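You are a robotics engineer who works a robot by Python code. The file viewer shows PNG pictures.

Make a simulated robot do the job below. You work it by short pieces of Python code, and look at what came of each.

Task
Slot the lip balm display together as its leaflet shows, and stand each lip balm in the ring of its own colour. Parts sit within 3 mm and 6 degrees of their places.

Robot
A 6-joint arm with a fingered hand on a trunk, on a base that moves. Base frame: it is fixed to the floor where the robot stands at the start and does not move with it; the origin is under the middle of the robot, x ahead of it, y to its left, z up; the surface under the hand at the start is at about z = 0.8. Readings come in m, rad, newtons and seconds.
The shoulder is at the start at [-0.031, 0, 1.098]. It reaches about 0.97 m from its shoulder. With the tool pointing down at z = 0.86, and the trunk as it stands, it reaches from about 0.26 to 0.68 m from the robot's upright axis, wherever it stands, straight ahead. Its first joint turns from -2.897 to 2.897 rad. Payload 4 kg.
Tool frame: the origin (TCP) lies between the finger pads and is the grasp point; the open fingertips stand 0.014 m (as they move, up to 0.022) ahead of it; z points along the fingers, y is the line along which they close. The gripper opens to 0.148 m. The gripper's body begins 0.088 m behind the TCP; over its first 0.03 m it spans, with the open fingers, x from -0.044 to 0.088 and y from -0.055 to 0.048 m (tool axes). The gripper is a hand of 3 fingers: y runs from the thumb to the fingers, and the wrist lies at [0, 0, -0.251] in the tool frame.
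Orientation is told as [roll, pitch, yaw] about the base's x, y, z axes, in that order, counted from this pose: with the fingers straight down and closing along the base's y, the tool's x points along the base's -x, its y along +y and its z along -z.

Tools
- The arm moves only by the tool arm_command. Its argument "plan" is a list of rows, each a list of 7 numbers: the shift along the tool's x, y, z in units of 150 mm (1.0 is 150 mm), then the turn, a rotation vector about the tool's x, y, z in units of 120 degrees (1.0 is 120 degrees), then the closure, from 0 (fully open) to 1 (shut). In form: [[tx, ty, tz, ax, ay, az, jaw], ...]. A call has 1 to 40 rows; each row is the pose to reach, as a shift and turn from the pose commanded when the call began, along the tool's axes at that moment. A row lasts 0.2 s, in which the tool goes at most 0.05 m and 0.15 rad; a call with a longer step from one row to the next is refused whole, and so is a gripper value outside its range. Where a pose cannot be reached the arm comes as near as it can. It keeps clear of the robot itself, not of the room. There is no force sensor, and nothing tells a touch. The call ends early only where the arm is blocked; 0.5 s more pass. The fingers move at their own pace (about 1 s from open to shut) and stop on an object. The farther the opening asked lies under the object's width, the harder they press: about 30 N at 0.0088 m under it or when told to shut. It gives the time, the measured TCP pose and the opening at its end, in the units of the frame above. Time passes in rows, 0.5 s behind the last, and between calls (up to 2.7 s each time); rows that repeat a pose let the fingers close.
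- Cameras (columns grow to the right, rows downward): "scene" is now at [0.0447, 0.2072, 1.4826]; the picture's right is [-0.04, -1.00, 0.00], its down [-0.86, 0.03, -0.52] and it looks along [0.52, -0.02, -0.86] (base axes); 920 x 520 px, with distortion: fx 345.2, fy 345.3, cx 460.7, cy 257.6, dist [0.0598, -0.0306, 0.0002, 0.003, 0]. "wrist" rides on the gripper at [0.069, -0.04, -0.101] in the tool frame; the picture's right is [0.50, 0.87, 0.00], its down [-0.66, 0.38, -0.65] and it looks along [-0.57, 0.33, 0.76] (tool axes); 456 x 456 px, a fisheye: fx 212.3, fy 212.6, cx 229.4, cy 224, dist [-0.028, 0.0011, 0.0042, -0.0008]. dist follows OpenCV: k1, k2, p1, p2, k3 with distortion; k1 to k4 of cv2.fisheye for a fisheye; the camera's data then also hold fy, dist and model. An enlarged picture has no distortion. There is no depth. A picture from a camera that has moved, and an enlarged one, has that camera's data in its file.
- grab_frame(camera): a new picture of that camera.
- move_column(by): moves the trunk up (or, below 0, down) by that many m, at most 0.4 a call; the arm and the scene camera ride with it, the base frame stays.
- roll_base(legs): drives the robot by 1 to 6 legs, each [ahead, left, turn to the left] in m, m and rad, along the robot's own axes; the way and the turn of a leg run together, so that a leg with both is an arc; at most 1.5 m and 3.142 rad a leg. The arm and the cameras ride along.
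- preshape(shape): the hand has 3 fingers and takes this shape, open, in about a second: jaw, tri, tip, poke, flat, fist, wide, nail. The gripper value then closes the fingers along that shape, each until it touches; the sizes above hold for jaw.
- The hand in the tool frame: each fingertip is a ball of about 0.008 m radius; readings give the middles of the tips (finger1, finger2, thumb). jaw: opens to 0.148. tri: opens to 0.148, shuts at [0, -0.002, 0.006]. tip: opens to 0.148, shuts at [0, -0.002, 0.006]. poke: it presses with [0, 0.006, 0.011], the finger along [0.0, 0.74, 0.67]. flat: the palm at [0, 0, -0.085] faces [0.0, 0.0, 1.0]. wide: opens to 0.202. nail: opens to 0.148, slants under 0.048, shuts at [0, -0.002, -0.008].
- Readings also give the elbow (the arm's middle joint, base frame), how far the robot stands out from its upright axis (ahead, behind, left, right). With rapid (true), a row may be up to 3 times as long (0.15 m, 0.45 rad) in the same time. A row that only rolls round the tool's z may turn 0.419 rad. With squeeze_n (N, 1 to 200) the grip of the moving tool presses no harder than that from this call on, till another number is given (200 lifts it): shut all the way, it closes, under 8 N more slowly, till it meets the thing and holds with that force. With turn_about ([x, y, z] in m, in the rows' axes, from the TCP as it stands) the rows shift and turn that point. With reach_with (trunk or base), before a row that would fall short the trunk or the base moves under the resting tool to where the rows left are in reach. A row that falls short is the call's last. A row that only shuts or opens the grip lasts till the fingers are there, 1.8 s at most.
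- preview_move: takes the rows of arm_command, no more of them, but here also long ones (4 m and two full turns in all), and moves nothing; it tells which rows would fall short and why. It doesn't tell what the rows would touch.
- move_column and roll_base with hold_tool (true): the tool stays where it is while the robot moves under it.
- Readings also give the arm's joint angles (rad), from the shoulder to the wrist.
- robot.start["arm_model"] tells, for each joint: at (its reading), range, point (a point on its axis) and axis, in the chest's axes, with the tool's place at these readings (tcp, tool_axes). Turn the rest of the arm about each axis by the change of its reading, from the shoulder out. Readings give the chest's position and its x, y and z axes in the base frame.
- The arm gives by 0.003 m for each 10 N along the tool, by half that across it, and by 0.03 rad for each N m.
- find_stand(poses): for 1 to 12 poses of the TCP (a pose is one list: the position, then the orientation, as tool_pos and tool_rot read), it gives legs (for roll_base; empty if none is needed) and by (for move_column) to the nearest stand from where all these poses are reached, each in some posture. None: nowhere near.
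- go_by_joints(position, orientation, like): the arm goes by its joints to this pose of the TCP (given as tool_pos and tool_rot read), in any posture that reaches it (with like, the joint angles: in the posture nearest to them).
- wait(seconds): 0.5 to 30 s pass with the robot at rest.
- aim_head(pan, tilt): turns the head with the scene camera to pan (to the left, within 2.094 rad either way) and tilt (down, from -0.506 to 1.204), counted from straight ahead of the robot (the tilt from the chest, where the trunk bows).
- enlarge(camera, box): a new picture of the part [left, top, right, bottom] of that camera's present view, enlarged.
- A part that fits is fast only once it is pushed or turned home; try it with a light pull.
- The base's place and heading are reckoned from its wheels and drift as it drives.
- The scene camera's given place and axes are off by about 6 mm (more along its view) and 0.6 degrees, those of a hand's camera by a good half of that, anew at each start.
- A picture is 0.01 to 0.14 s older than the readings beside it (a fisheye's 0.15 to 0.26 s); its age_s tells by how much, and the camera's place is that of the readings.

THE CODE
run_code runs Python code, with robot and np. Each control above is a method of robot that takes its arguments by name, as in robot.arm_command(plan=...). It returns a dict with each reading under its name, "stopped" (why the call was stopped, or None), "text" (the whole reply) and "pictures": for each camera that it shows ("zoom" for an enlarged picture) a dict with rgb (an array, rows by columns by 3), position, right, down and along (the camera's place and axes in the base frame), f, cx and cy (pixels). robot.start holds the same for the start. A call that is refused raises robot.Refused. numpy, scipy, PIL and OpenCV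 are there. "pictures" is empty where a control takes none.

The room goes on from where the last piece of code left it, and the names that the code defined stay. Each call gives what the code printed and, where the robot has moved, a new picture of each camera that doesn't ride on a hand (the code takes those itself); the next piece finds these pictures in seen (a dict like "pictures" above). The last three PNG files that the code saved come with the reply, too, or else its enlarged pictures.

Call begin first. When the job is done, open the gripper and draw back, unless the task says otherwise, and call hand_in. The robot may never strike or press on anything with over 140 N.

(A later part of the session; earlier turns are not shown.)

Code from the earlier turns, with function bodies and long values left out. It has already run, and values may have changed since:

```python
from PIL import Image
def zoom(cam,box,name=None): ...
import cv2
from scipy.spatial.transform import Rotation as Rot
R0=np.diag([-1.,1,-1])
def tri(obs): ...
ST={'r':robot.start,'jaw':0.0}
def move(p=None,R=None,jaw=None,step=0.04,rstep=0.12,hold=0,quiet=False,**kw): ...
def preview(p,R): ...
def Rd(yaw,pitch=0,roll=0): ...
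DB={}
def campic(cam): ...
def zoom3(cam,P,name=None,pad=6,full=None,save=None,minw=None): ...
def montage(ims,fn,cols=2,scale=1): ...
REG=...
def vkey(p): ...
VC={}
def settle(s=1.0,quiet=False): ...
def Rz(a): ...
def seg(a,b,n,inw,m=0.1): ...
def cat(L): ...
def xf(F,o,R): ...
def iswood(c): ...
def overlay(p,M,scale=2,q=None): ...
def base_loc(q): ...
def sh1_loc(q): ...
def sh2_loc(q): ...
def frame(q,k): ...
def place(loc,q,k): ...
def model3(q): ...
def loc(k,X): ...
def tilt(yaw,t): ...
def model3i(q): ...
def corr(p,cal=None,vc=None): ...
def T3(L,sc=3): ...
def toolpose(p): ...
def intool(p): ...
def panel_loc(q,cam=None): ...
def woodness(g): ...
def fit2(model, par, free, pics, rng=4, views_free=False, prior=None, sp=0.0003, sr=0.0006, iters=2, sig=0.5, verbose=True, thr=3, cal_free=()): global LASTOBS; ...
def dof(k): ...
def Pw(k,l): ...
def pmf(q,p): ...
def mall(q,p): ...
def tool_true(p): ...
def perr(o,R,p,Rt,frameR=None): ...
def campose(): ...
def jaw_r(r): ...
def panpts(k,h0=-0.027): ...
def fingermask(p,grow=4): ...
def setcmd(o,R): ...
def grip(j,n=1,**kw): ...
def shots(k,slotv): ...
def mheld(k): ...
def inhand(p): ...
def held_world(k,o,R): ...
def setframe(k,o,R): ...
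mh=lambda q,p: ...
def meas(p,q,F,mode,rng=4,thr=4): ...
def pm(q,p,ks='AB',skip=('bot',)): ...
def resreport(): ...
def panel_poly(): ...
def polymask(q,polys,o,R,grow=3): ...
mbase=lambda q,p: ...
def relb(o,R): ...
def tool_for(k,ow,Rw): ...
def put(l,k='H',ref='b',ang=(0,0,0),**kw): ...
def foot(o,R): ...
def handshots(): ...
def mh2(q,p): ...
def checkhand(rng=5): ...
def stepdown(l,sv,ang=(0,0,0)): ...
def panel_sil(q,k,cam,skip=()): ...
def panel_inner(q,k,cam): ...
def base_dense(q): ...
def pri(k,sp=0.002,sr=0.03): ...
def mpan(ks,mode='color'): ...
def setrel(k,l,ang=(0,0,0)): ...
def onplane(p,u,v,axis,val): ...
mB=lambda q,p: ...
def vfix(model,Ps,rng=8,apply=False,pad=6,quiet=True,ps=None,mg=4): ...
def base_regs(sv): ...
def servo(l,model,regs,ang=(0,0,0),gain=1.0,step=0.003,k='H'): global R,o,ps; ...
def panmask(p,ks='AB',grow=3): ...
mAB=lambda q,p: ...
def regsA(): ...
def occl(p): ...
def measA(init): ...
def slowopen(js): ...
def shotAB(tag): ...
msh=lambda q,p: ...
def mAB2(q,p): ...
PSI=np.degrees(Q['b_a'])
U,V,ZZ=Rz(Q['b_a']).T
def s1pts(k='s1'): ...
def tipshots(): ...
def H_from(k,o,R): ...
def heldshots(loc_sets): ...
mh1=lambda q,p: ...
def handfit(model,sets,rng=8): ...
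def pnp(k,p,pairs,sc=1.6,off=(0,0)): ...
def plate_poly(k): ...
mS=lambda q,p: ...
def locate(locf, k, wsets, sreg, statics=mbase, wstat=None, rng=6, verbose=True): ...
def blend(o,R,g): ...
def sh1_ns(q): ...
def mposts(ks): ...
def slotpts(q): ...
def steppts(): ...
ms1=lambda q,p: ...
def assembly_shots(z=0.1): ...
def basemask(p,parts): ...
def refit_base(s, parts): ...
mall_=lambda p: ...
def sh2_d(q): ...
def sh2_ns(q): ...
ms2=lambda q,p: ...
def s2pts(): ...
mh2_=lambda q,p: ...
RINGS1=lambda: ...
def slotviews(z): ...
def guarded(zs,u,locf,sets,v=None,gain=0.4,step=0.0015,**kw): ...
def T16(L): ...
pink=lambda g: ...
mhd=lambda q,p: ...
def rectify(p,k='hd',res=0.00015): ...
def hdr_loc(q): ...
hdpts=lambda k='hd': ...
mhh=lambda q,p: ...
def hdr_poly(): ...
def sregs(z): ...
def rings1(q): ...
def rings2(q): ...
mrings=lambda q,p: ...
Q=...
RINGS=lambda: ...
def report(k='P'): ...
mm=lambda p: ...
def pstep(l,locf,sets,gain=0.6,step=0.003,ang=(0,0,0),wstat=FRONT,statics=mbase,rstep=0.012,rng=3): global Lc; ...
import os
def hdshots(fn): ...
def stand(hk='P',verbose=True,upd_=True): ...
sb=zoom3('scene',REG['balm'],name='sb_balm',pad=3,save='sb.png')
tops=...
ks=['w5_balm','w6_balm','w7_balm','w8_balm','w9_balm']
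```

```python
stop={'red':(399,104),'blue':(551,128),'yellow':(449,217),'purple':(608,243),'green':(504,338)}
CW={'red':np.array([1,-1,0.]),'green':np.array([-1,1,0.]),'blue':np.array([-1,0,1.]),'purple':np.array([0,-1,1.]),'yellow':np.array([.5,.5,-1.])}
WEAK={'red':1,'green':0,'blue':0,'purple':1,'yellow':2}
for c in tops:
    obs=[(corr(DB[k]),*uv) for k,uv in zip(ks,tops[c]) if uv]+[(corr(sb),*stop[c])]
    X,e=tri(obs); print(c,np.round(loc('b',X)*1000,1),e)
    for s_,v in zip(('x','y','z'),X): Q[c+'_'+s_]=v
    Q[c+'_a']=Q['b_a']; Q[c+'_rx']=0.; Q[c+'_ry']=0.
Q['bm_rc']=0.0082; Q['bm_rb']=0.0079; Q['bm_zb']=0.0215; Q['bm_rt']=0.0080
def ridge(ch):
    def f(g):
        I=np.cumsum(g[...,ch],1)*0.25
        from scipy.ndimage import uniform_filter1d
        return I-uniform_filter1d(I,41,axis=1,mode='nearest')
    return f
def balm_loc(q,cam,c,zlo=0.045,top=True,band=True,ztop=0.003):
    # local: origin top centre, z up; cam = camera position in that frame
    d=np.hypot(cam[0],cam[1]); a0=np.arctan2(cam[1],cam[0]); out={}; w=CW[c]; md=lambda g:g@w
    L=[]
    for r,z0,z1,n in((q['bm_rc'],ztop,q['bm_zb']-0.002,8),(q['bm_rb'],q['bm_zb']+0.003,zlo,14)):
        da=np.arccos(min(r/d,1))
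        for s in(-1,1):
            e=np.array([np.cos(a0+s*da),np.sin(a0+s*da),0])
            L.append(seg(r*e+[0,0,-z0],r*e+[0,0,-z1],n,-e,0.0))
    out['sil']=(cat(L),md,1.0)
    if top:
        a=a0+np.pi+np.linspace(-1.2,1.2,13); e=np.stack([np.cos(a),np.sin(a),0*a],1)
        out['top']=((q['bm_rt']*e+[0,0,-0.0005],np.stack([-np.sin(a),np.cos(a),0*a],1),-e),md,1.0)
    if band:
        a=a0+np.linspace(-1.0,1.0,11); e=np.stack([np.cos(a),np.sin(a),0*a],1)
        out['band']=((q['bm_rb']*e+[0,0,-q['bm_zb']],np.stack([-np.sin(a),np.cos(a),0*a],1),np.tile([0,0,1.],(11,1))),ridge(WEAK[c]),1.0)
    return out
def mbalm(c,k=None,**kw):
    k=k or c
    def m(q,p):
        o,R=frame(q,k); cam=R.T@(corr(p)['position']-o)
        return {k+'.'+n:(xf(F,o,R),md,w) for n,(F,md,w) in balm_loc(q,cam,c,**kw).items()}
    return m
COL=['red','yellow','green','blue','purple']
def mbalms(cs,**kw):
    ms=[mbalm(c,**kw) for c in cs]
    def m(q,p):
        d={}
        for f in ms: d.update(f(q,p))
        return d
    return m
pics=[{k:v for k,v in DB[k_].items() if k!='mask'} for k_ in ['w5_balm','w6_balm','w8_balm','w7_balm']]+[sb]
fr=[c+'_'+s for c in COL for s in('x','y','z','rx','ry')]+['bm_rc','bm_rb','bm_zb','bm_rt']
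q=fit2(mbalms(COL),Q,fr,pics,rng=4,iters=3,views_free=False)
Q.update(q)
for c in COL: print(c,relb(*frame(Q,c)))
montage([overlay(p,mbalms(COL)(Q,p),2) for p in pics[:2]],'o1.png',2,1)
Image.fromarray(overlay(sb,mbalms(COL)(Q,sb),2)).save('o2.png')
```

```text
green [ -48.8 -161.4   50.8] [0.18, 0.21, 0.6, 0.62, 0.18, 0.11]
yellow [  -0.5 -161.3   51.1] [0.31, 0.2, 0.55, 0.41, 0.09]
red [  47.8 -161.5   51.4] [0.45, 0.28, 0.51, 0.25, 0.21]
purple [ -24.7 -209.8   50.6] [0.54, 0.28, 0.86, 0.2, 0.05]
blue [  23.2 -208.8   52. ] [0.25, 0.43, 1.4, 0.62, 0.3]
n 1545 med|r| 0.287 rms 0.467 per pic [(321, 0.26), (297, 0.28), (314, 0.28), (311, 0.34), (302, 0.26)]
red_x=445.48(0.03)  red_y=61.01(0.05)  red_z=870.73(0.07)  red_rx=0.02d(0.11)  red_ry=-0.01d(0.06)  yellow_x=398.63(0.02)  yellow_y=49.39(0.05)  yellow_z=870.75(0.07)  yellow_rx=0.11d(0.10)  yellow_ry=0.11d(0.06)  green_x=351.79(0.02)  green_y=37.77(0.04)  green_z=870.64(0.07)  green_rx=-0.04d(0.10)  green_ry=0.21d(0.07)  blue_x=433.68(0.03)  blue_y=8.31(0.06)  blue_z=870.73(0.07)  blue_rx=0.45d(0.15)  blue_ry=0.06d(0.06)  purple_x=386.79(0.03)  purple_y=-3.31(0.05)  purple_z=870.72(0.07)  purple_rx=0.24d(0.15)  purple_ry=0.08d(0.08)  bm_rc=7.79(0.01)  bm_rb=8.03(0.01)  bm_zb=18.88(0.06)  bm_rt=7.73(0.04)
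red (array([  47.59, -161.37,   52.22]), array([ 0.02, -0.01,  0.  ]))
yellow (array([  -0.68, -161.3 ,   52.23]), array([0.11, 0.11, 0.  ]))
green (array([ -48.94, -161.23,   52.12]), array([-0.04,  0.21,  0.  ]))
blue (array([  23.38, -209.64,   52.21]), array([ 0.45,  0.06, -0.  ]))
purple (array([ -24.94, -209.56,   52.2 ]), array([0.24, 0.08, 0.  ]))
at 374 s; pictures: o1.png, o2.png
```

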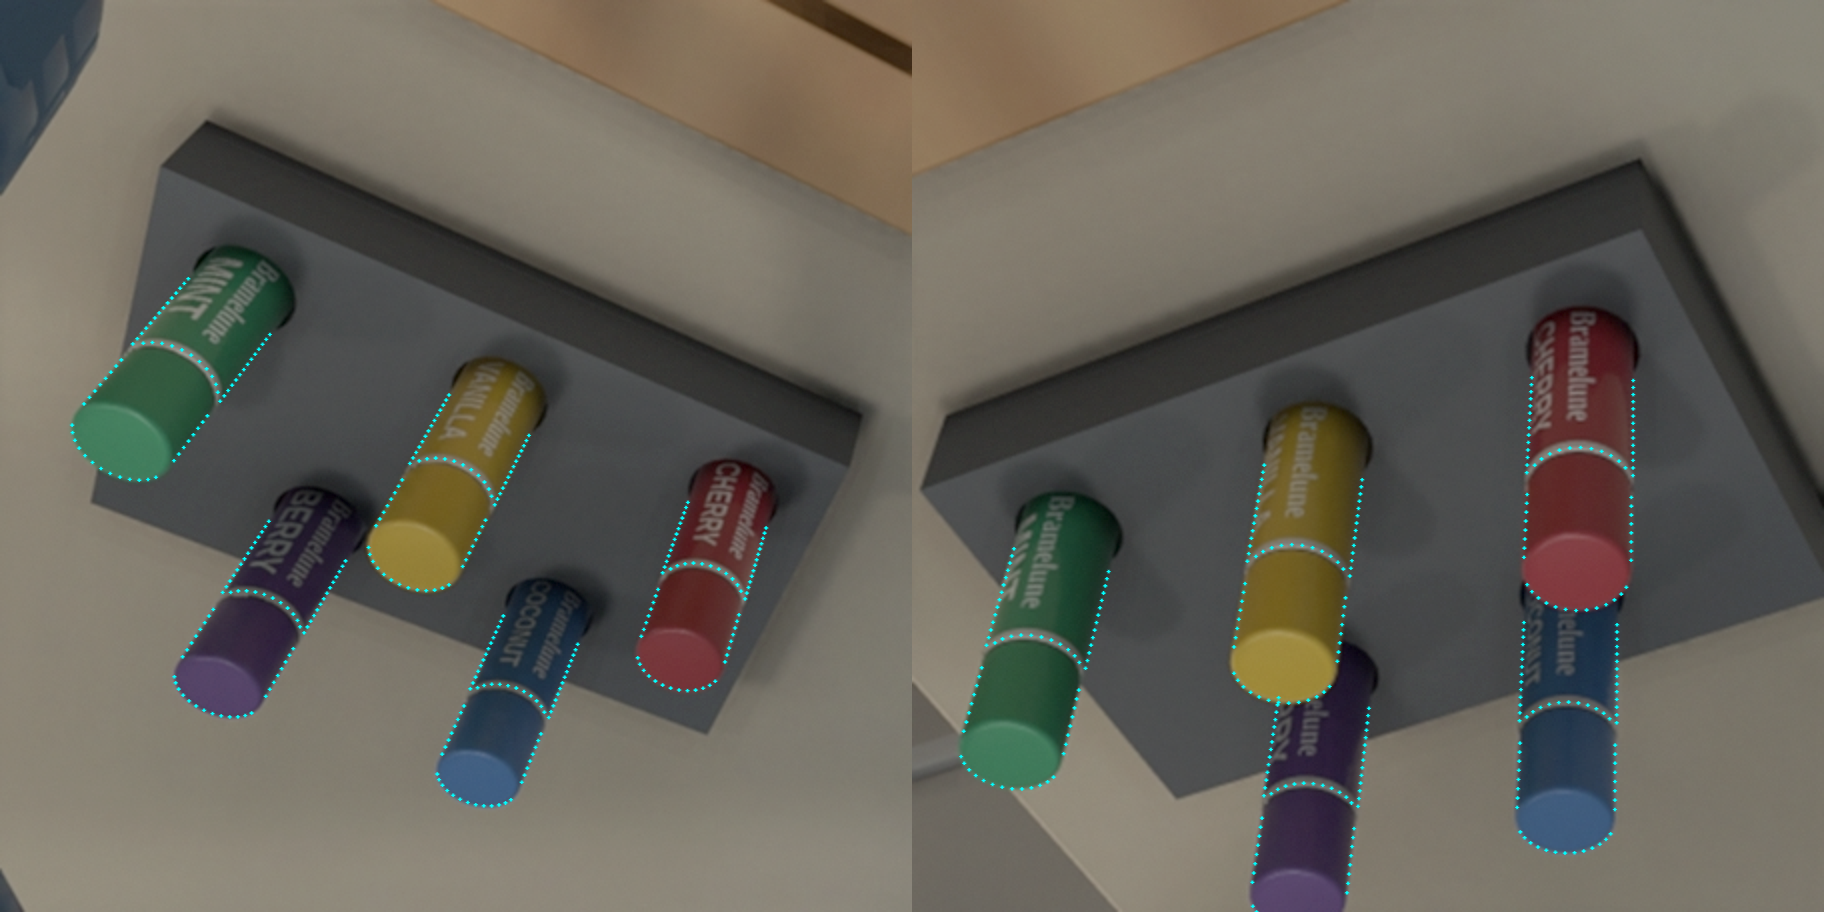

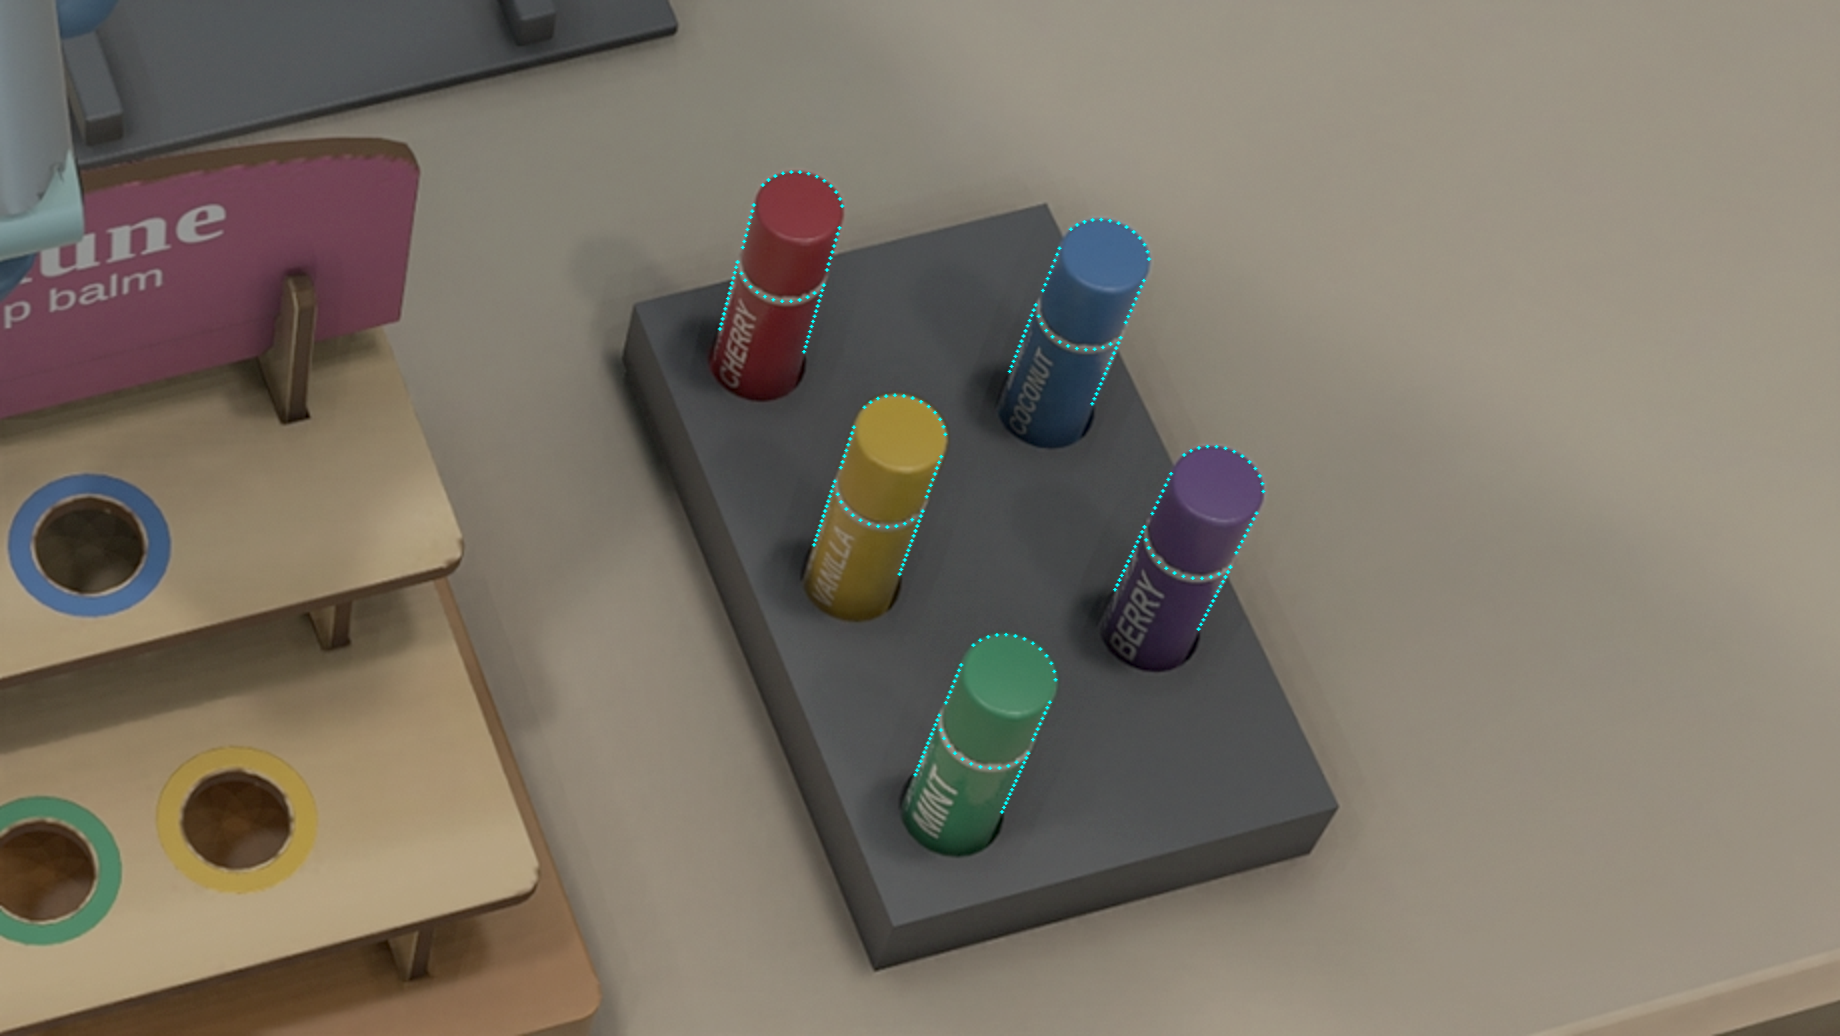

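```python
Q['bm_L']=0.068
def handpts(r):
    # spheres in tool axes (z along fingers): centre, radius
    t=(r-0.0078)/(0.022-0.0078)
    tip=np.array([r,0.0058]); dj=np.array([0.016+t*0.020,-0.011-t*0.0035]); kn=np.array([0.041+t*0.013,-0.037-t*0.005]); bs=np.array([0.034,-0.085])
    P=[]
    for a,nm in((-90,'th'),(30,'f1'),(150,'f2')):
        e=np.array([np.cos(np.radians(a)),np.sin(np.radians(a))])
        for A,B,r0,r1,n,tag in((tip,dj,0.008,0.011,6,'dist'),(dj,kn,0.011,0.011,8,'mid'),(kn,bs,0.012,0.012,8,'prox')):
            for s in np.linspace(0,1,n):
                x=A+(B-A)*s; P.append((x[0]*e[0],x[0]*e[1],x[1],r0+(r1-r0)*s,nm+tag))
    for a in np.arange(0,360,20):
        for z in(-0.098,-0.12,-0.14): P.append((0.04*np.cos(np.radians(a)),0.04*np.sin(np.radians(a)),z,0.012,'palm'))
    P.append((0.076,-0.044,-0.111,0.024,'cam'))
    return np.array([p[:4] for p in P]),[p[4] for p in P]
def dbox(X,lo,hi): return np.linalg.norm(np.maximum(np.maximum(np.array(lo)-X,X-np.array(hi)),0),axis=1)
def dcyl(X,c,r=0.008,L=0.07):
    dr=np.maximum(np.hypot(X[:,0]-c[0],X[:,1]-c[1])-r,0); dz=np.maximum(np.maximum(X[:,2]-c[2],c[2]-L-X[:,2]),0); return np.hypot(dr,dz)
def clear(p,R,r,balms):
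    H,nm=handpts(r); X=loc('b',p)+H[:,:3]@(frame(Q,'b')[1].T@R).T; out={}
    hd=np.min([dbox(X,[0.0324,-w,0.072],[0.0365,w,z]) for w,z in((0.080,0.122),(0.06,0.130),(0.04,0.134),(0.02,0.136))],0)
    obs={'hdr':hd,'s2':dbox(X,[-0.0085,-0.0805,0.057],[0.0513,0.0805,0.0613]),'s1':dbox(X,[-0.056,-0.0805,0.027],[0.058,0.0805,0.0313]),
         'post':np.minimum(dbox(X,[0.026,0.058,0.06],[0.044,0.063,0.098]),dbox(X,[0.026,-0.063,0.06],[0.044,-0.058,0.098]))}
    for c,t in balms.items(): obs[c]=dcyl(X,t)
    for k,d in obs.items():
        d=d-H[:,3]; i=d.argmin()
        if d[i]<0.015: out[k]=(round(d[i]*1000,1),nm[i])
    return out
def Rtilt(yaw,th):
    # palm leans towards the thumb side by th degrees
    R=Rd(yaw); Ra=R@Rot.from_euler('x',th,degrees=True).as_matrix(); Rb=R@Rot.from_euler('x',-th,degrees=True).as_matrix()
    return Ra if Ra[:,2]@R[:,1]>0 else Rb
print(np.round(Rd(PSI-90),2),PSI,np.round(R0,2))
```

```text
[[-0.24  0.97  0.  ]
 [ 0.97  0.24  0.  ]
 [ 0.    0.   -1.  ]] 14.045976218325292 [[-1.  0.  0.]
 [ 0.  1.  0.]
 [ 0.  0. -1.]]
at 374 s; pictures: none, as the robot has not moved
```

```python
def grasp_pose(top,yaw,th,d=None):
    d=0.005+0.007*np.sin(np.radians(th)) if d is None else d
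    R=Rtilt(yaw,th); c=np.array(top)-d*ZZ-0.0004*(th/20)**2*Rd(yaw)[:,1]
    return c-0.0058*R[:,2],R
def hole(c):
    k,sv={'blue':('s2',-1),'purple':('s2',1),'yellow':('s1',-1),'green':('s1',0),'red':('s1',1)}[c]
    return Pw(k,[Q[k+'_ru'],sv*Q[k+'_rv'],0])
def seat_top(c):
    h=hole(c).copy(); h[2]=Q['b_z']+(0.0313 if c in('blue','purple') else 0)+Q['bm_L']; return h
ORDER=['blue','purple','yellow','green','red']
for i,c in enumerate(ORDER):
    others={k:(loc('b',seat_top(k)) if ORDER.index(k)<i else loc('b',frame(Q,k)[0])) for k in ORDER if k!=c}
    print(c,np.round(loc('b',seat_top(c))*1000,1))
    for th in(0,10,15,20,25):
        print('  ',th,'pick',clear(*grasp_pose(frame(Q,c)[0],PSI-180,th),0.019,others))
        print('      place',clear(*grasp_pose(seat_top(c),PSI-90,th),0.017,others))
```

```text
blue [ 11.4 -19.9  99.3]
   0 pick {'purple': (np.float64(11.7), 'f2dist'), 'yellow': (np.float64(14.7), 'thdist'), 'red': (np.float64(14.8), 'thdist')}
      place {'hdr': (np.float64(-11.0), 'f1mid'), 'post': (np.float64(8.7), 'f2dist')}
   10 pick {'purple': (np.float64(10.9), 'f2dist'), 'yellow': (np.float64(10.0), 'thdist'), 'red': (np.float64(10.1), 'thdist')}
      place {'hdr': (np.float64(-4.9), 'f1mid'), 'post': (np.float64(9.6), 'f2dist')}
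   15 pick {'purple': (np.float64(10.5), 'f2dist'), 'yellow': (np.float64(7.9), 'thmid'), 'red': (np.float64(8.0), 'thmid')}
      place {'hdr': (np.float64(-0.9), 'f1mid'), 'post': (np.float64(10.2), 'f2dist')}
   20 pick {'purple': (np.float64(10.1), 'f2dist'), 'yellow': (np.float64(6.2), 'thmid'), 'red': (np.float64(6.4), 'thmid')}
      place {'hdr': (np.float64(3.0), 'f1mid'), 'post': (np.float64(10.8), 'f2dist')}
   25 pick {'purple': (np.float64(9.7), 'f2dist'), 'yellow': (np.float64(5.2), 'thmid'), 'red': (np.float64(5.4), 'thmid')}
      place {'hdr': (np.float64(5.5), 'f2dist'), 's2': (np.float64(14.9), 'thdist'), 'post': (np.float64(11.5), 'f2dist')}
purple [11.4 20.3 99.3]
   0 pick {'yellow': (np.float64(14.8), 'thdist'), 'green': (np.float64(14.7), 'thdist')}
      place {'hdr': (np.float64(-11.0), 'f2mid'), 'post': (np.float64(8.3), 'f1dist'), 'blue': (np.float64(6.3), 'f2dist')}
   10 pick {'yellow': (np.float64(10.1), 'thdist'), 'green': (np.float64(10.0), 'thdist')}
      place {'hdr': (np.float64(-4.9), 'f2mid'), 'post': (np.float64(9.3), 'f1dist'), 'blue': (np.float64(5.6), 'f2dist')}
   15 pick {'yellow': (np.float64(8.0), 'thmid'), 'green': (np.float64(7.8), 'thmid')}
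      place {'hdr': (np.float64(-0.9), 'f2mid'), 'post': (np.float64(9.9), 'f1dist'), 'blue': (np.float64(5.2), 'f2dist')}
   20 pick {'yellow': (np.float64(6.4), 'thmid'), 'green': (np.float64(6.2), 'thmid')}
      place {'hdr': (np.float64(3.0), 'f2mid'), 'post': (np.float64(10.5), 'f1dist'), 'blue': (np.float64(4.8), 'f2dist')}
   25 pick {'yellow': (np.float64(5.4), 'thmid'), 'green': (np.float64(5.1), 'thmid')}
      place {'hdr': (np.float64(5.6), 'f2dist'), 's2': (np.float64(14.9), 'thdist'), 'post': (np.float64(11.2), 'f1dist'), 'blue': (np.float64(4.4), 'f2dist')}
yellow [-29.9 -33.9  68. ]
   0 pick {'green': (np.float64(11.7), 'f2dist'), 'red': (np.float64(11.5), 'f1dist')}
      place {'s2': (np.float64(4.3), 'f2dist'), 'blue': (np.float64(9.8), 'f1mid'), 'purple': (np.float64(3.6), 'f1prox')}
   10 pick {'green': (np.float64(10.9), 'f2dist'), 'red': (np.float64(10.8), 'f1dist')}
      place {'s2': (np.float64(5.2), 'f2dist'), 'blue': (np.float64(13.4), 'f1dist'), 'purple': (np.float64(11.0), 'f1prox')}
   15 pick {'s2': (np.float64(12.8), 'thprox'), 'green': (np.float64(10.5), 'f2dist'), 'red': (np.float64(10.4), 'f1dist')}
      place {'s2': (np.float64(5.5), 'f2dist'), 'purple': (np.float64(14.9), 'f1prox')}
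   20 pick {'hdr': (np.float64(8.2), 'palm'), 's2': (np.float64(7.0), 'thprox'), 'green': (np.float64(10.1), 'f2dist'), 'red': (np.float64(10.0), 'f1dist')}
      place {'s2': (np.float64(6.0), 'f2dist')}
   25 pick {'hdr': (np.float64(2.3), 'palm'), 's2': (np.float64(2.4), 'thprox'), 'green': (np.float64(9.7), 'f2dist'), 'red': (np.float64(9.6), 'f1dist')}
      place {'s2': (np.float64(6.5), 'f2dist'), 's1': (np.float64(13.6), 'thdist')}
green [-29.9   0.2  68. ]
   0 pick {}
      place {'s2': (np.float64(4.3), 'f2dist'), 'blue': (np.float64(6.7), 'f2mid'), 'purple': (np.float64(6.7), 'f1mid'), 'yellow': (np.float64(1.9), 'f2dist')}
   10 pick {'hdr': (np.float64(12.2), 'cam')}
      place {'s2': (np.float64(5.3), 'f2dist'), 'blue': (np.float64(11.6), 'f2mid'), 'purple': (np.float64(11.6), 'f1mid'), 'yellow': (np.float64(1.2), 'f2dist')}
   15 pick {'hdr': (np.float64(2.6), 'cam')}
      place {'s2': (np.float64(5.6), 'f2dist'), 'blue': (np.float64(13.9), 'f2dist'), 'purple': (np.float64(13.9), 'f1dist'), 'yellow': (np.float64(0.8), 'f2dist')}
   20 pick {'hdr': (np.float64(-5.8), 'cam')}
      place {'s2': (np.float64(6.0), 'f2dist'), 'yellow': (np.float64(0.4), 'f2dist')}
   25 pick {'hdr': (np.float64(-13.1), 'cam'), 'post': (np.float64(10.4), 'cam')}
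      place {'s2': (np.float64(6.5), 'f2dist'), 's1': (np.float64(13.6), 'thdist'), 'yellow': (np.float64(-0.0), 'f2dist')}
red [-29.9  34.4  68. ]
   0 pick {}
      place {'s2': (np.float64(4.4), 'f2dist'), 'blue': (np.float64(3.6), 'f2prox'), 'purple': (np.float64(9.8), 'f2mid'), 'green': (np.float64(1.9), 'f2dist')}
   10 pick {'hdr': (np.float64(13.2), 'thprox')}
      place {'s2': (np.float64(5.3), 'f2dist'), 'blue': (np.float64(11.1), 'f2prox'), 'purple': (np.float64(13.4), 'f2dist'), 'green': (np.float64(1.2), 'f2dist')}
   15 pick {'hdr': (np.float64(9.5), 'palm'), 's2': (np.float64(12.9), 'thprox')}
      place {'s2': (np.float64(5.6), 'f2dist'), 'blue': (np.float64(15.0), 'f2prox'), 'green': (np.float64(0.8), 'f2dist')}
   20 pick {'hdr': (np.float64(-0.3), 'palm'), 's2': (np.float64(7.1), 'thprox')}
      place {'s2': (np.float64(6.0), 'f2dist'), 'green': (np.float64(0.4), 'f2dist')}
   25 pick {'hdr': (np.float64(-7.7), 'palm'), 's2': (np.float64(2.5), 'thprox')}
      place {'s2': (np.float64(6.5), 'f2dist'), 's1': (np.float64(13.6), 'thdist'), 'green': (np.float64(-0.0), 'f2dist')}
at 374 s; pictures: none, as the robot has not moved
```

```python
TH=21
pg,Rg=grasp_pose(frame(Q,'blue')[0],PSI-180,TH)
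pp,Rp=grasp_pose(seat_top('blue'),PSI-90,TH)
for p_,R_ in((pg,Rg),(pg+0.15*ZZ,Rg),(pp,Rp),(pp+0.08*ZZ,Rp)): preview(p_,R_)
```

```text
every row is in reach
fingertips at the last pose, as now bent (base frame): [[0.458, 0.004, 0.867], [0.413, -0.007, 0.867], [0.426, 0.034, 0.853]]
every row is in reach
fingertips at the last pose, as now bent (base frame): [[0.458, 0.004, 1.018], [0.413, -0.007, 1.018], [0.426, 0.034, 1.003]]
every row is in reach
fingertips at the last pose, as now bent (base frame): [[0.381, 0.216, 0.915], [0.392, 0.172, 0.915], [0.351, 0.185, 0.9]]
every row is in reach
fingertips at the last pose, as now bent (base frame): [[0.381, 0.216, 0.995], [0.392, 0.171, 0.995], [0.351, 0.185, 0.98]]
at 374 s; pictures: scene
```

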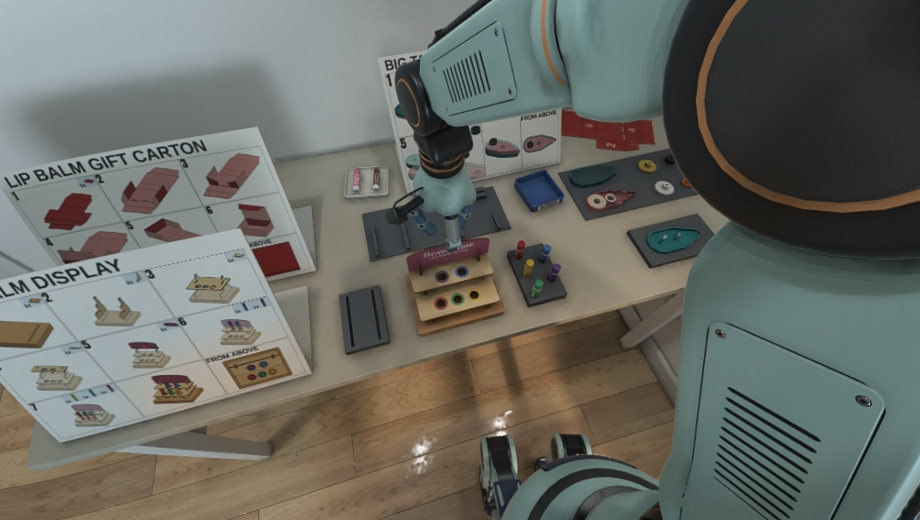

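```python
move(ST['cp']+0.035*ZZ,ST['cR'],quiet=True)
move([pg[0],pg[1],1.02],Rd(PSI-180),jaw=jaw_r(0.020),step=0.025,rstep=0.1)
move(pg+0.05*ZZ,Rg,step=0.015,rstep=0.05); settle(0.8)
print(ST['r'].get('joints'),[k for k in ST['r']])
w=campic('wrist'); Image.fromarray(w['rgb']).resize((912,912)).save('w_b1.png')
```

```text
t 378.1 pos [0.4304, 0.0116, 1.0202] rpy [  -0.23   -0.11 -166.22] gap 0.0252 stopped None
   err mm [-2.67  0.84  0.2 ] deg [ 0.19  0.17 -0.26]
t 380.2 pos [0.4321, 0.0117, 0.9196] rpy [  20.91    0.17 -166.33] gap 0.0252 stopped None
   err mm [-0.97  0.94  0.97] deg [ 0.13 -0.15 -0.38]
settled [0.4317, 0.0117, 0.9196] [  20.91    0.06 -166.27] gap 0.0252 err mm [-1.37  0.94  0.97] deg [ 0.1  -0.03 -0.32]
None ['stopped', 'text', 'time_s', 'tool_pos', 'tool_rot', 'finger_gap', 'shape', 'fingertips', 'joint angles', 'elbow', 'trunk travel left (down, up)', 'robot x, y, heading', 'stands out', 'chest position', 'chest axes', 'head pan, tilt', 'pictures']
at 381 s; pictures: scene, w_b1.png
```

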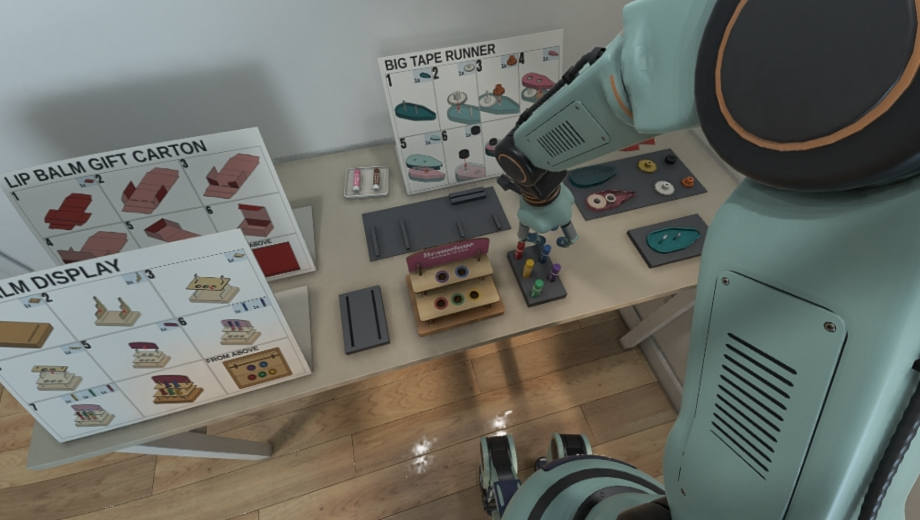

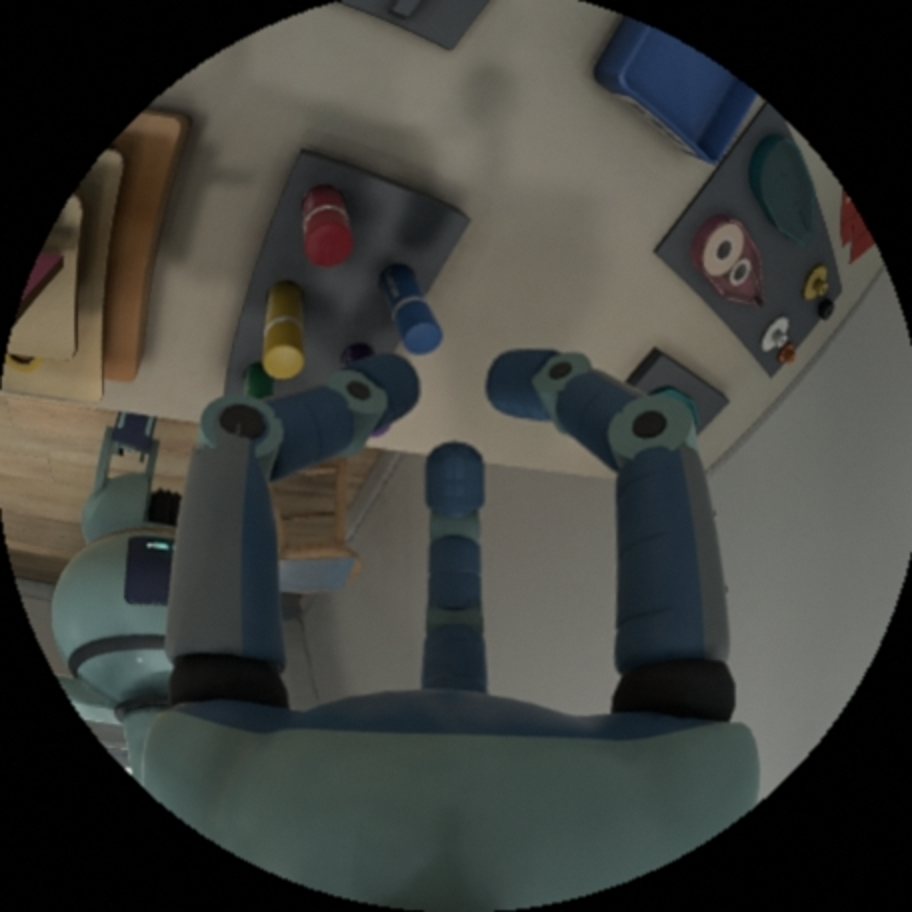

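```python
def tipr(): 
    t=np.array(ST['r']['fingertips']); return float(np.mean(np.hypot(t[:,0],t[:,1])))
def handmask(p,r=None,grow=0.0025,o=None,R=None):
    r=tipr() if r is None else r
    H,nm=handpts(r); H=H[[n!='cam' or p['cam']=='scene' for n in nm]]
    if p['cam']=='scene':
        q=corr(p); o,R=(ST['cp'],ST['cR']) if o is None else (o,R); X=o+H[:,:3]@R.T
    else:
        q=intool(p); q['cx']=p['cx']-.5; q['cy']=p['cy']-.5; q.pop('_R',None); X=H[:,:3]
    h,w=p['rgb'].shape[:2]; uu,vv=np.meshgrid(np.arange(0,w,2),np.arange(0,h,2))
    D=q['along']+((uu-q['cx'])/q['f'])[...,None]*q['right']+((vv-q['cy'])/q['f'])[...,None]*q['down']; D/=np.linalg.norm(D,axis=-1,keepdims=True)
    m=np.zeros(uu.shape,bool)
    for x,rr in zip(X-q['position'],H[:,3]+grow):
        d=np.linalg.norm(x)
        if d>rr: m|=(D@x/d)>np.sqrt(1-(rr/d)**2)
    return cv2.resize(m.astype(np.uint8),(w,h),interpolation=cv2.INTER_NEAREST)>0
def bpts(c,k=None,L=0.05):
    return [Pw(k or c,[a,b,z]) for a in(-.009,.009) for b in(-.009,.009) for z in(0,-L)]
def balmfix(cs,gain=1.0,rng=10):
    full=campic('wrist'); p=zoom3('wrist',sum([bpts(c) for c in cs],[]),pad=4,full=full); p['mask']=handmask(p)
    mod=mbalms(cs)
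    o,R=toolpose(p); c=corr(p,vc=np.zeros(6))['position']; dR=ST['cR']@R.T
    v0=np.concatenate([ST['cp']-c-dR@(o-c),Rot.from_matrix(dR).as_rotvec()]); best=None
    for w in(0.0,0.8):
        VC[vkey(p)]=v0*w
        fit2(mod,Q,[],[p],rng=rng,views_free=True,iters=3,sp=0.002,sr=0.003,verbose=False)
        a=np.concatenate(LASTOBS[1]); sc=np.sum(np.abs(a)<0.6)
        if best is None or sc>best[0]: best=(sc,VC[vkey(p)].copy(),a)
    VC[vkey(p)]=best[1]; a=best[2]
    o,R=tool_true(p); e=perr(o,R,ST['cp'],ST['cR'])
    print('fix n',len(a),'med',round(np.median(np.abs(a)),2),'vision-cmd mm',np.round(e[0],2),'deg',np.round(e[1],2),'| corr',np.round(VC[vkey(p)][:3]*1000,2),np.round(np.degrees(VC[vkey(p)][3:]),2))
    if gain: blend(o,R,gain)
    return p
for c in COL: Q[c+'_rx']=0.; Q[c+'_ry']=0.
p=balmfix(['blue','red','yellow'],0.8)
move(pg+0.022*ZZ,Rg,step=0.008,quiet=True); settle(0.7)
p=balmfix(['blue','red','yellow'],0.6)
im=overlay(p,mbalms(['blue','red','yellow'])(Q,p),2); m=cv2.resize(p['mask'].astype(np.uint8),im.shape[1::-1])>0; im[m]=im[m]*0.7+np.array([60,0,0])
Image.fromarray(im).save('o3.png')
```

```text
fix n 180 med 0.32 vision-cmd mm [-0.88  0.55  0.57] deg [ 0.13 -0.06 -0.14] | corr [ 1.59 -0.65 -1.39] [-0.14  0.07  0.15]
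settled [0.4322, 0.013, 0.8907] [  21.08   -0.06 -166.1 ] gap 0.0252 err mm [-0.87  2.24  0.07] deg [-0.1   0.04 -0.15]
fix n 149 med 0.38 vision-cmd mm [-0.87  0.13 -0.31] deg [-0.1   0.04  0.19] | corr [ 0.64 -1.25 -1.17] [ 0.03 -0.09  0.12]
at 383 s; pictures: scene, o3.png
```

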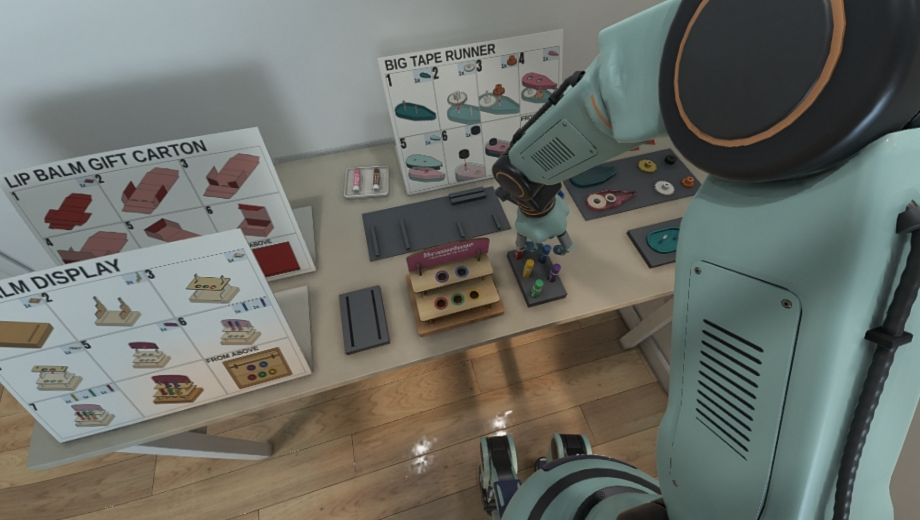

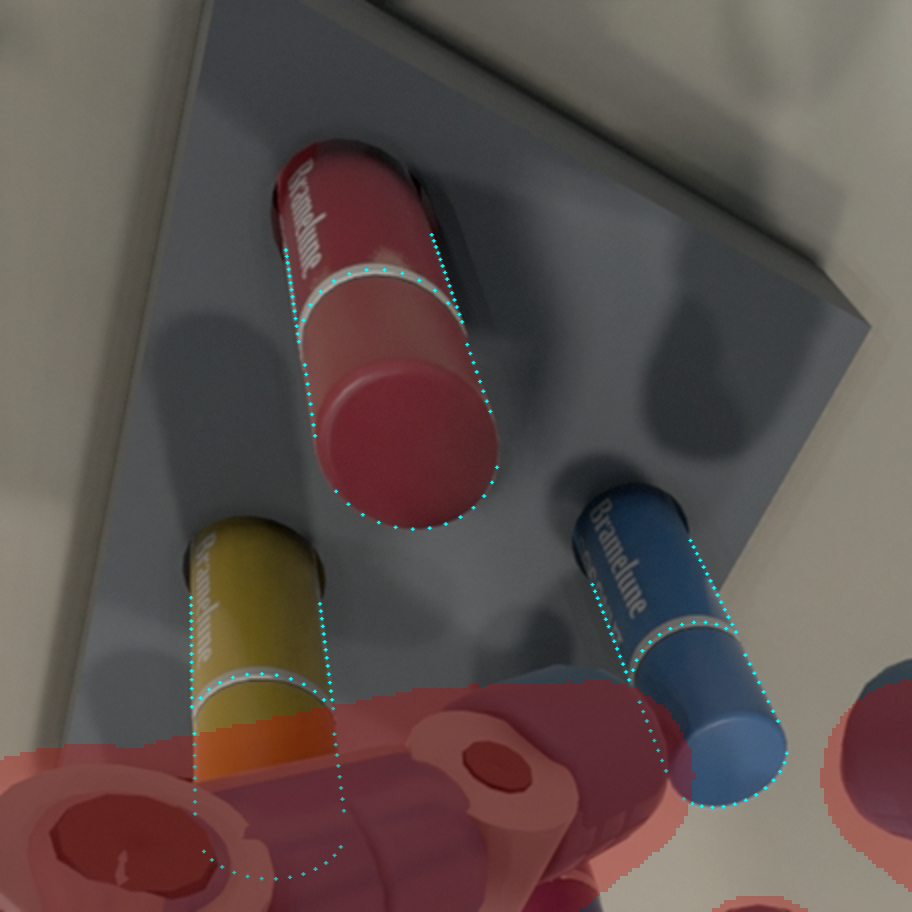

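```python
move(pg,Rg,step=0.004,quiet=True); settle(0.7)
p=balmfix(['blue','red'],0.6,rng=6)
s=zoom3('scene',bpts('blue')+[pg+0.06*ZZ],pad=10)
w=zoom3('wrist',bpts('blue'),pad=15)
montage([s,overlay(w,mbalms(['blue'])(Q,w),1)],'o4.png',2,1.3)
```

```text
settled [0.4338, 0.0129, 0.8679] [  21.08   -0.06 -166.1 ] gap 0.0252 err mm [ 0.73  2.14 -0.73] deg [-0.1   0.04 -0.15]
fix n 99 med 0.37 vision-cmd mm [ 0.43 -0.34 -0.8 ] deg [-0.   -0.05  0.2 ] | corr [ 0.81 -1.04 -1.33] [ 0.16 -0.05  0.11]
at 385 s; pictures: scene
```

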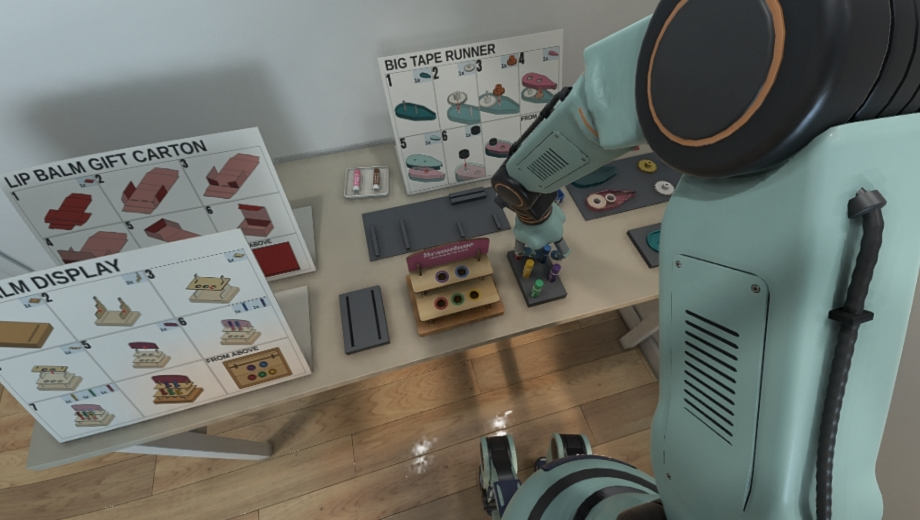

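```python
CNT=[0]
def show(ims,cols=2,scale=1):
    CNT[0]+=1; montage(ims,f'k{CNT[0]:03d}.png',cols,scale)
show([s,overlay(w,mbalms(['blue'])(Q,w),1)],2,1.3)
```

```text
at 385 s; pictures: none, as the robot has not moved
```

```python
print(sorted(os.listdir('.'))[-40:])
def show(ims,cols=2,scale=1):
    CNT[0]+=1; fn=f'view_{CNT[0]:03d}.png'; montage(ims,fn,cols,scale); return fn
Image.fromarray(s['rgb']).save('aa1.png'); Image.fromarray(overlay(w,mbalms(['blue'])(Q,w),2)).save('aa2.png')
```

```text
['.link', '.mark', '.new', '.shown', 'a.png', 'b.png', 'c.png', 'k001.png', 'l6.png', 'l7.png', 'l8.png', 'm.png', 'm_hd1.png', 'm_hd2.png', 'm_hd3.png', 'm_hd4.png', 'm_hd5.png', 'mb.png', 'now.json', 'o1.png', 'o2.png', 'o3.png', 'o4.png', 'pics', 'printed.txt', 'sb.png', 'w_b1.png']
at 385 s; pictures: aa1.png, aa2.png
```

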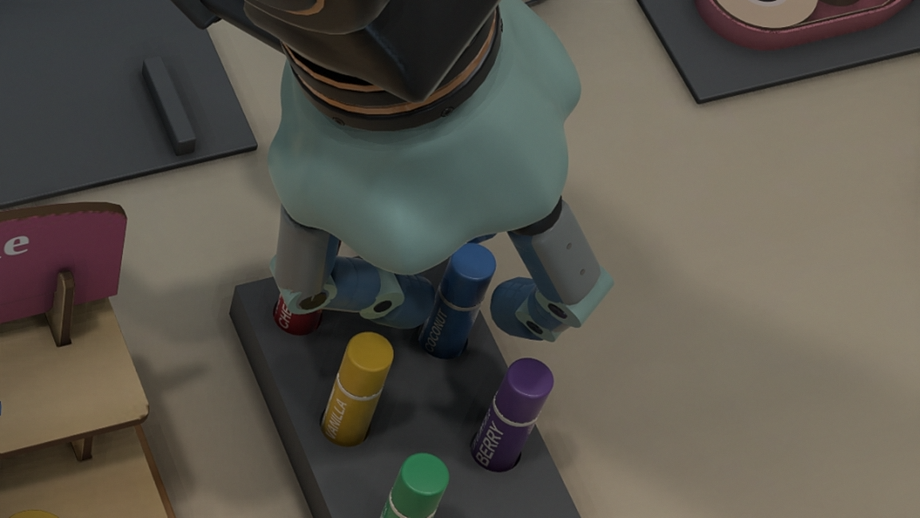

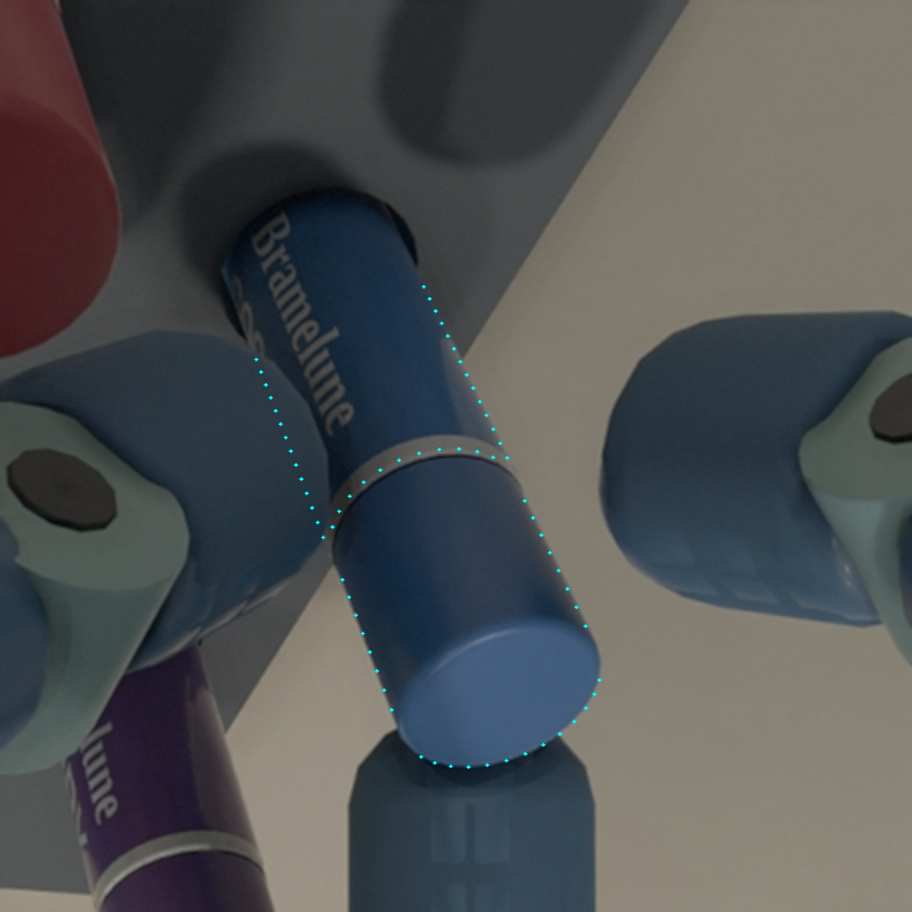

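```python
move(pg,Rg,step=0.002,quiet=True); settle(0.6,True)
grip(1.0,squeeze_n=3)
def balm_both(c,k=None,zlo=0.045,views=('scene','wrist'),prior=(0.003,0.1),rng=10,statics=None):
    k=k or c; ps=[]
    for cam in views:
        p=zoom3(cam,bpts(c,k,zlo+0.005),pad=6); p['mask']=handmask(p,grow=0.001); ps.append(p)
    fr=[k+'_'+s for s in('x','y','z','rx','ry')]
    pr={d:v for d,v in pri(k,*prior).items() if d in fr}
    q=fit2(mbalm(c,k,zlo=zlo),Q,fr,ps,rng=rng,iters=3,prior=pr,views_free='wrist',sp=0.0015,sr=0.002,verbose=False); Q.update(q)
    a=np.concatenate(LASTOBS[1]); print('n',[len(x) for x in LASTOBS[1]],'med',round(np.median(np.abs(a)),2),k,relb(*frame(Q,k)))
    return ps
setframe('P',*frame(Q,'blue'))
ps=balm_both('blue','P')
show([overlay(p,mbalm('blue','P')(Q,p),1) for p in ps],2,1)
```

```text
jaw 1.0 gap 0.0129 [[11.5, 5.6, 5.8], [-11.2, 7.7, 5.9], [-0.5, -16.2, 6.1]] [0.4338, 0.013, 0.8679]
n [10, 20] med 0.1 P (array([  24.15, -208.42,   53.31]), array([-1.66,  0.41, -0.  ]))
at 388 s; pictures: scene, view_002.png
```

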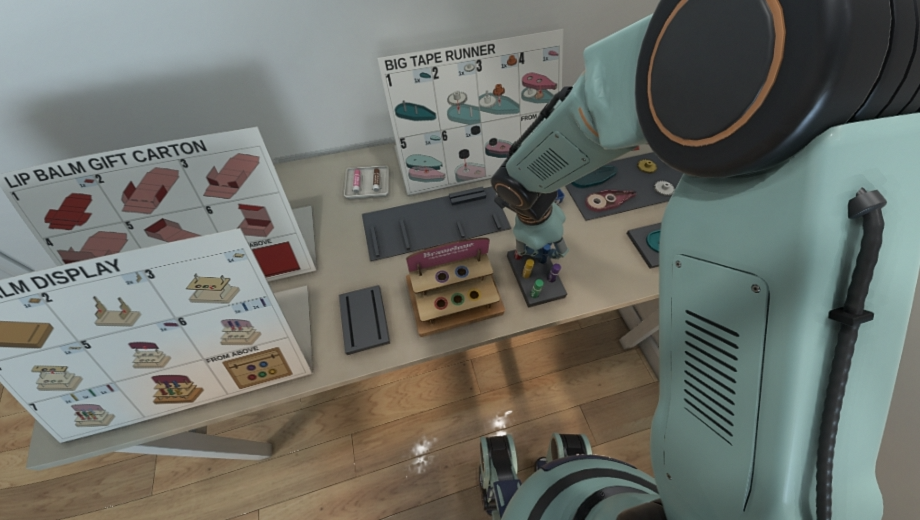

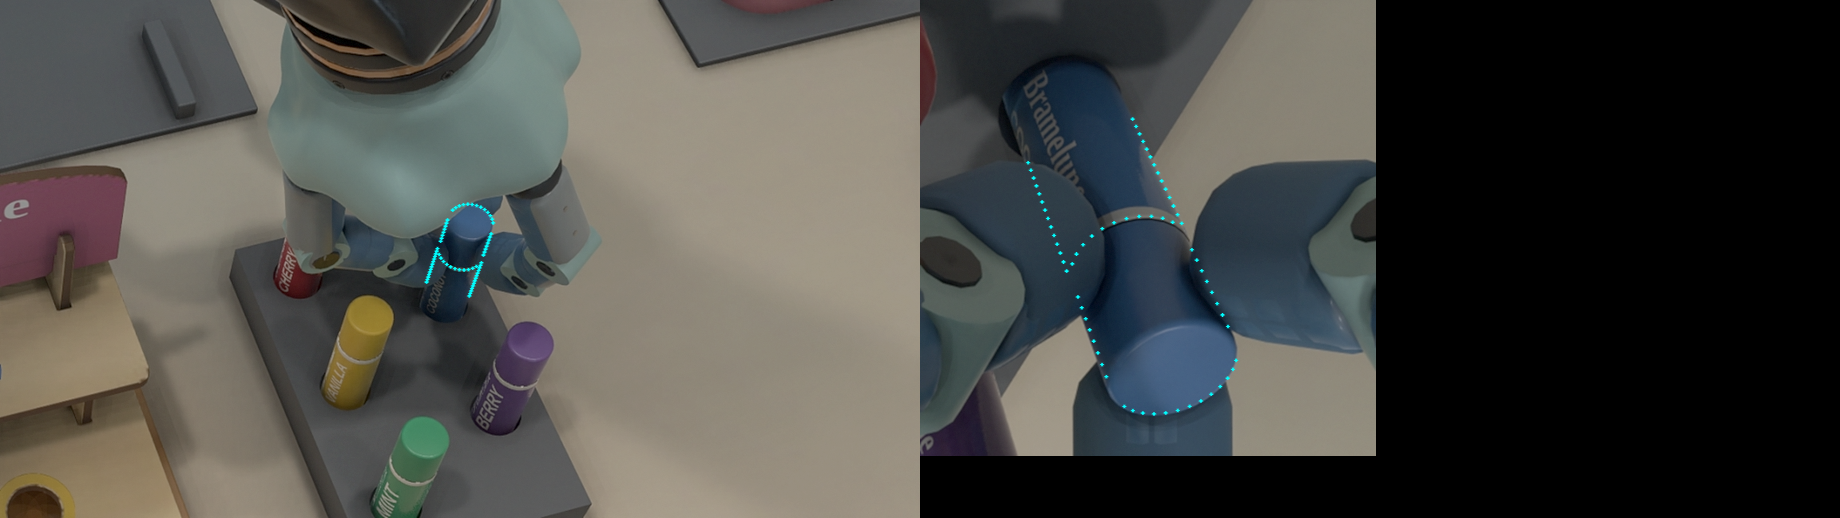

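```python
o,R=tool_true(ps[1]); H_from('P',o,R)
move(ST['cp']+0.008*ZZ,ST['cR'],step=0.002,quiet=True); settle(0.6,True)
w1=zoom3('wrist',bpts('blue','P',0.07),pad=10)
move(ST['cp']+0.03*ZZ,ST['cR'],step=0.004,quiet=True); settle(1.0,True)
setframe('P',*held_world('H',ST['cp'],ST['cR']))
w2=zoom3('wrist',bpts('blue','P',0.07),pad=10); s2_=zoom3('scene',bpts('blue','P',0.07),pad=10)
print(ST['r']['fingertips'])
show([w1,w2,s2_['rgb'][:,232:688]],3,1)
```

```text
[[0.0127, 0.0068, 0.0063], [-0.011, 0.0065, 0.0065], [0.0005, -0.0154, 0.0067]]
at 393 s; pictures: scene, view_003.png
```

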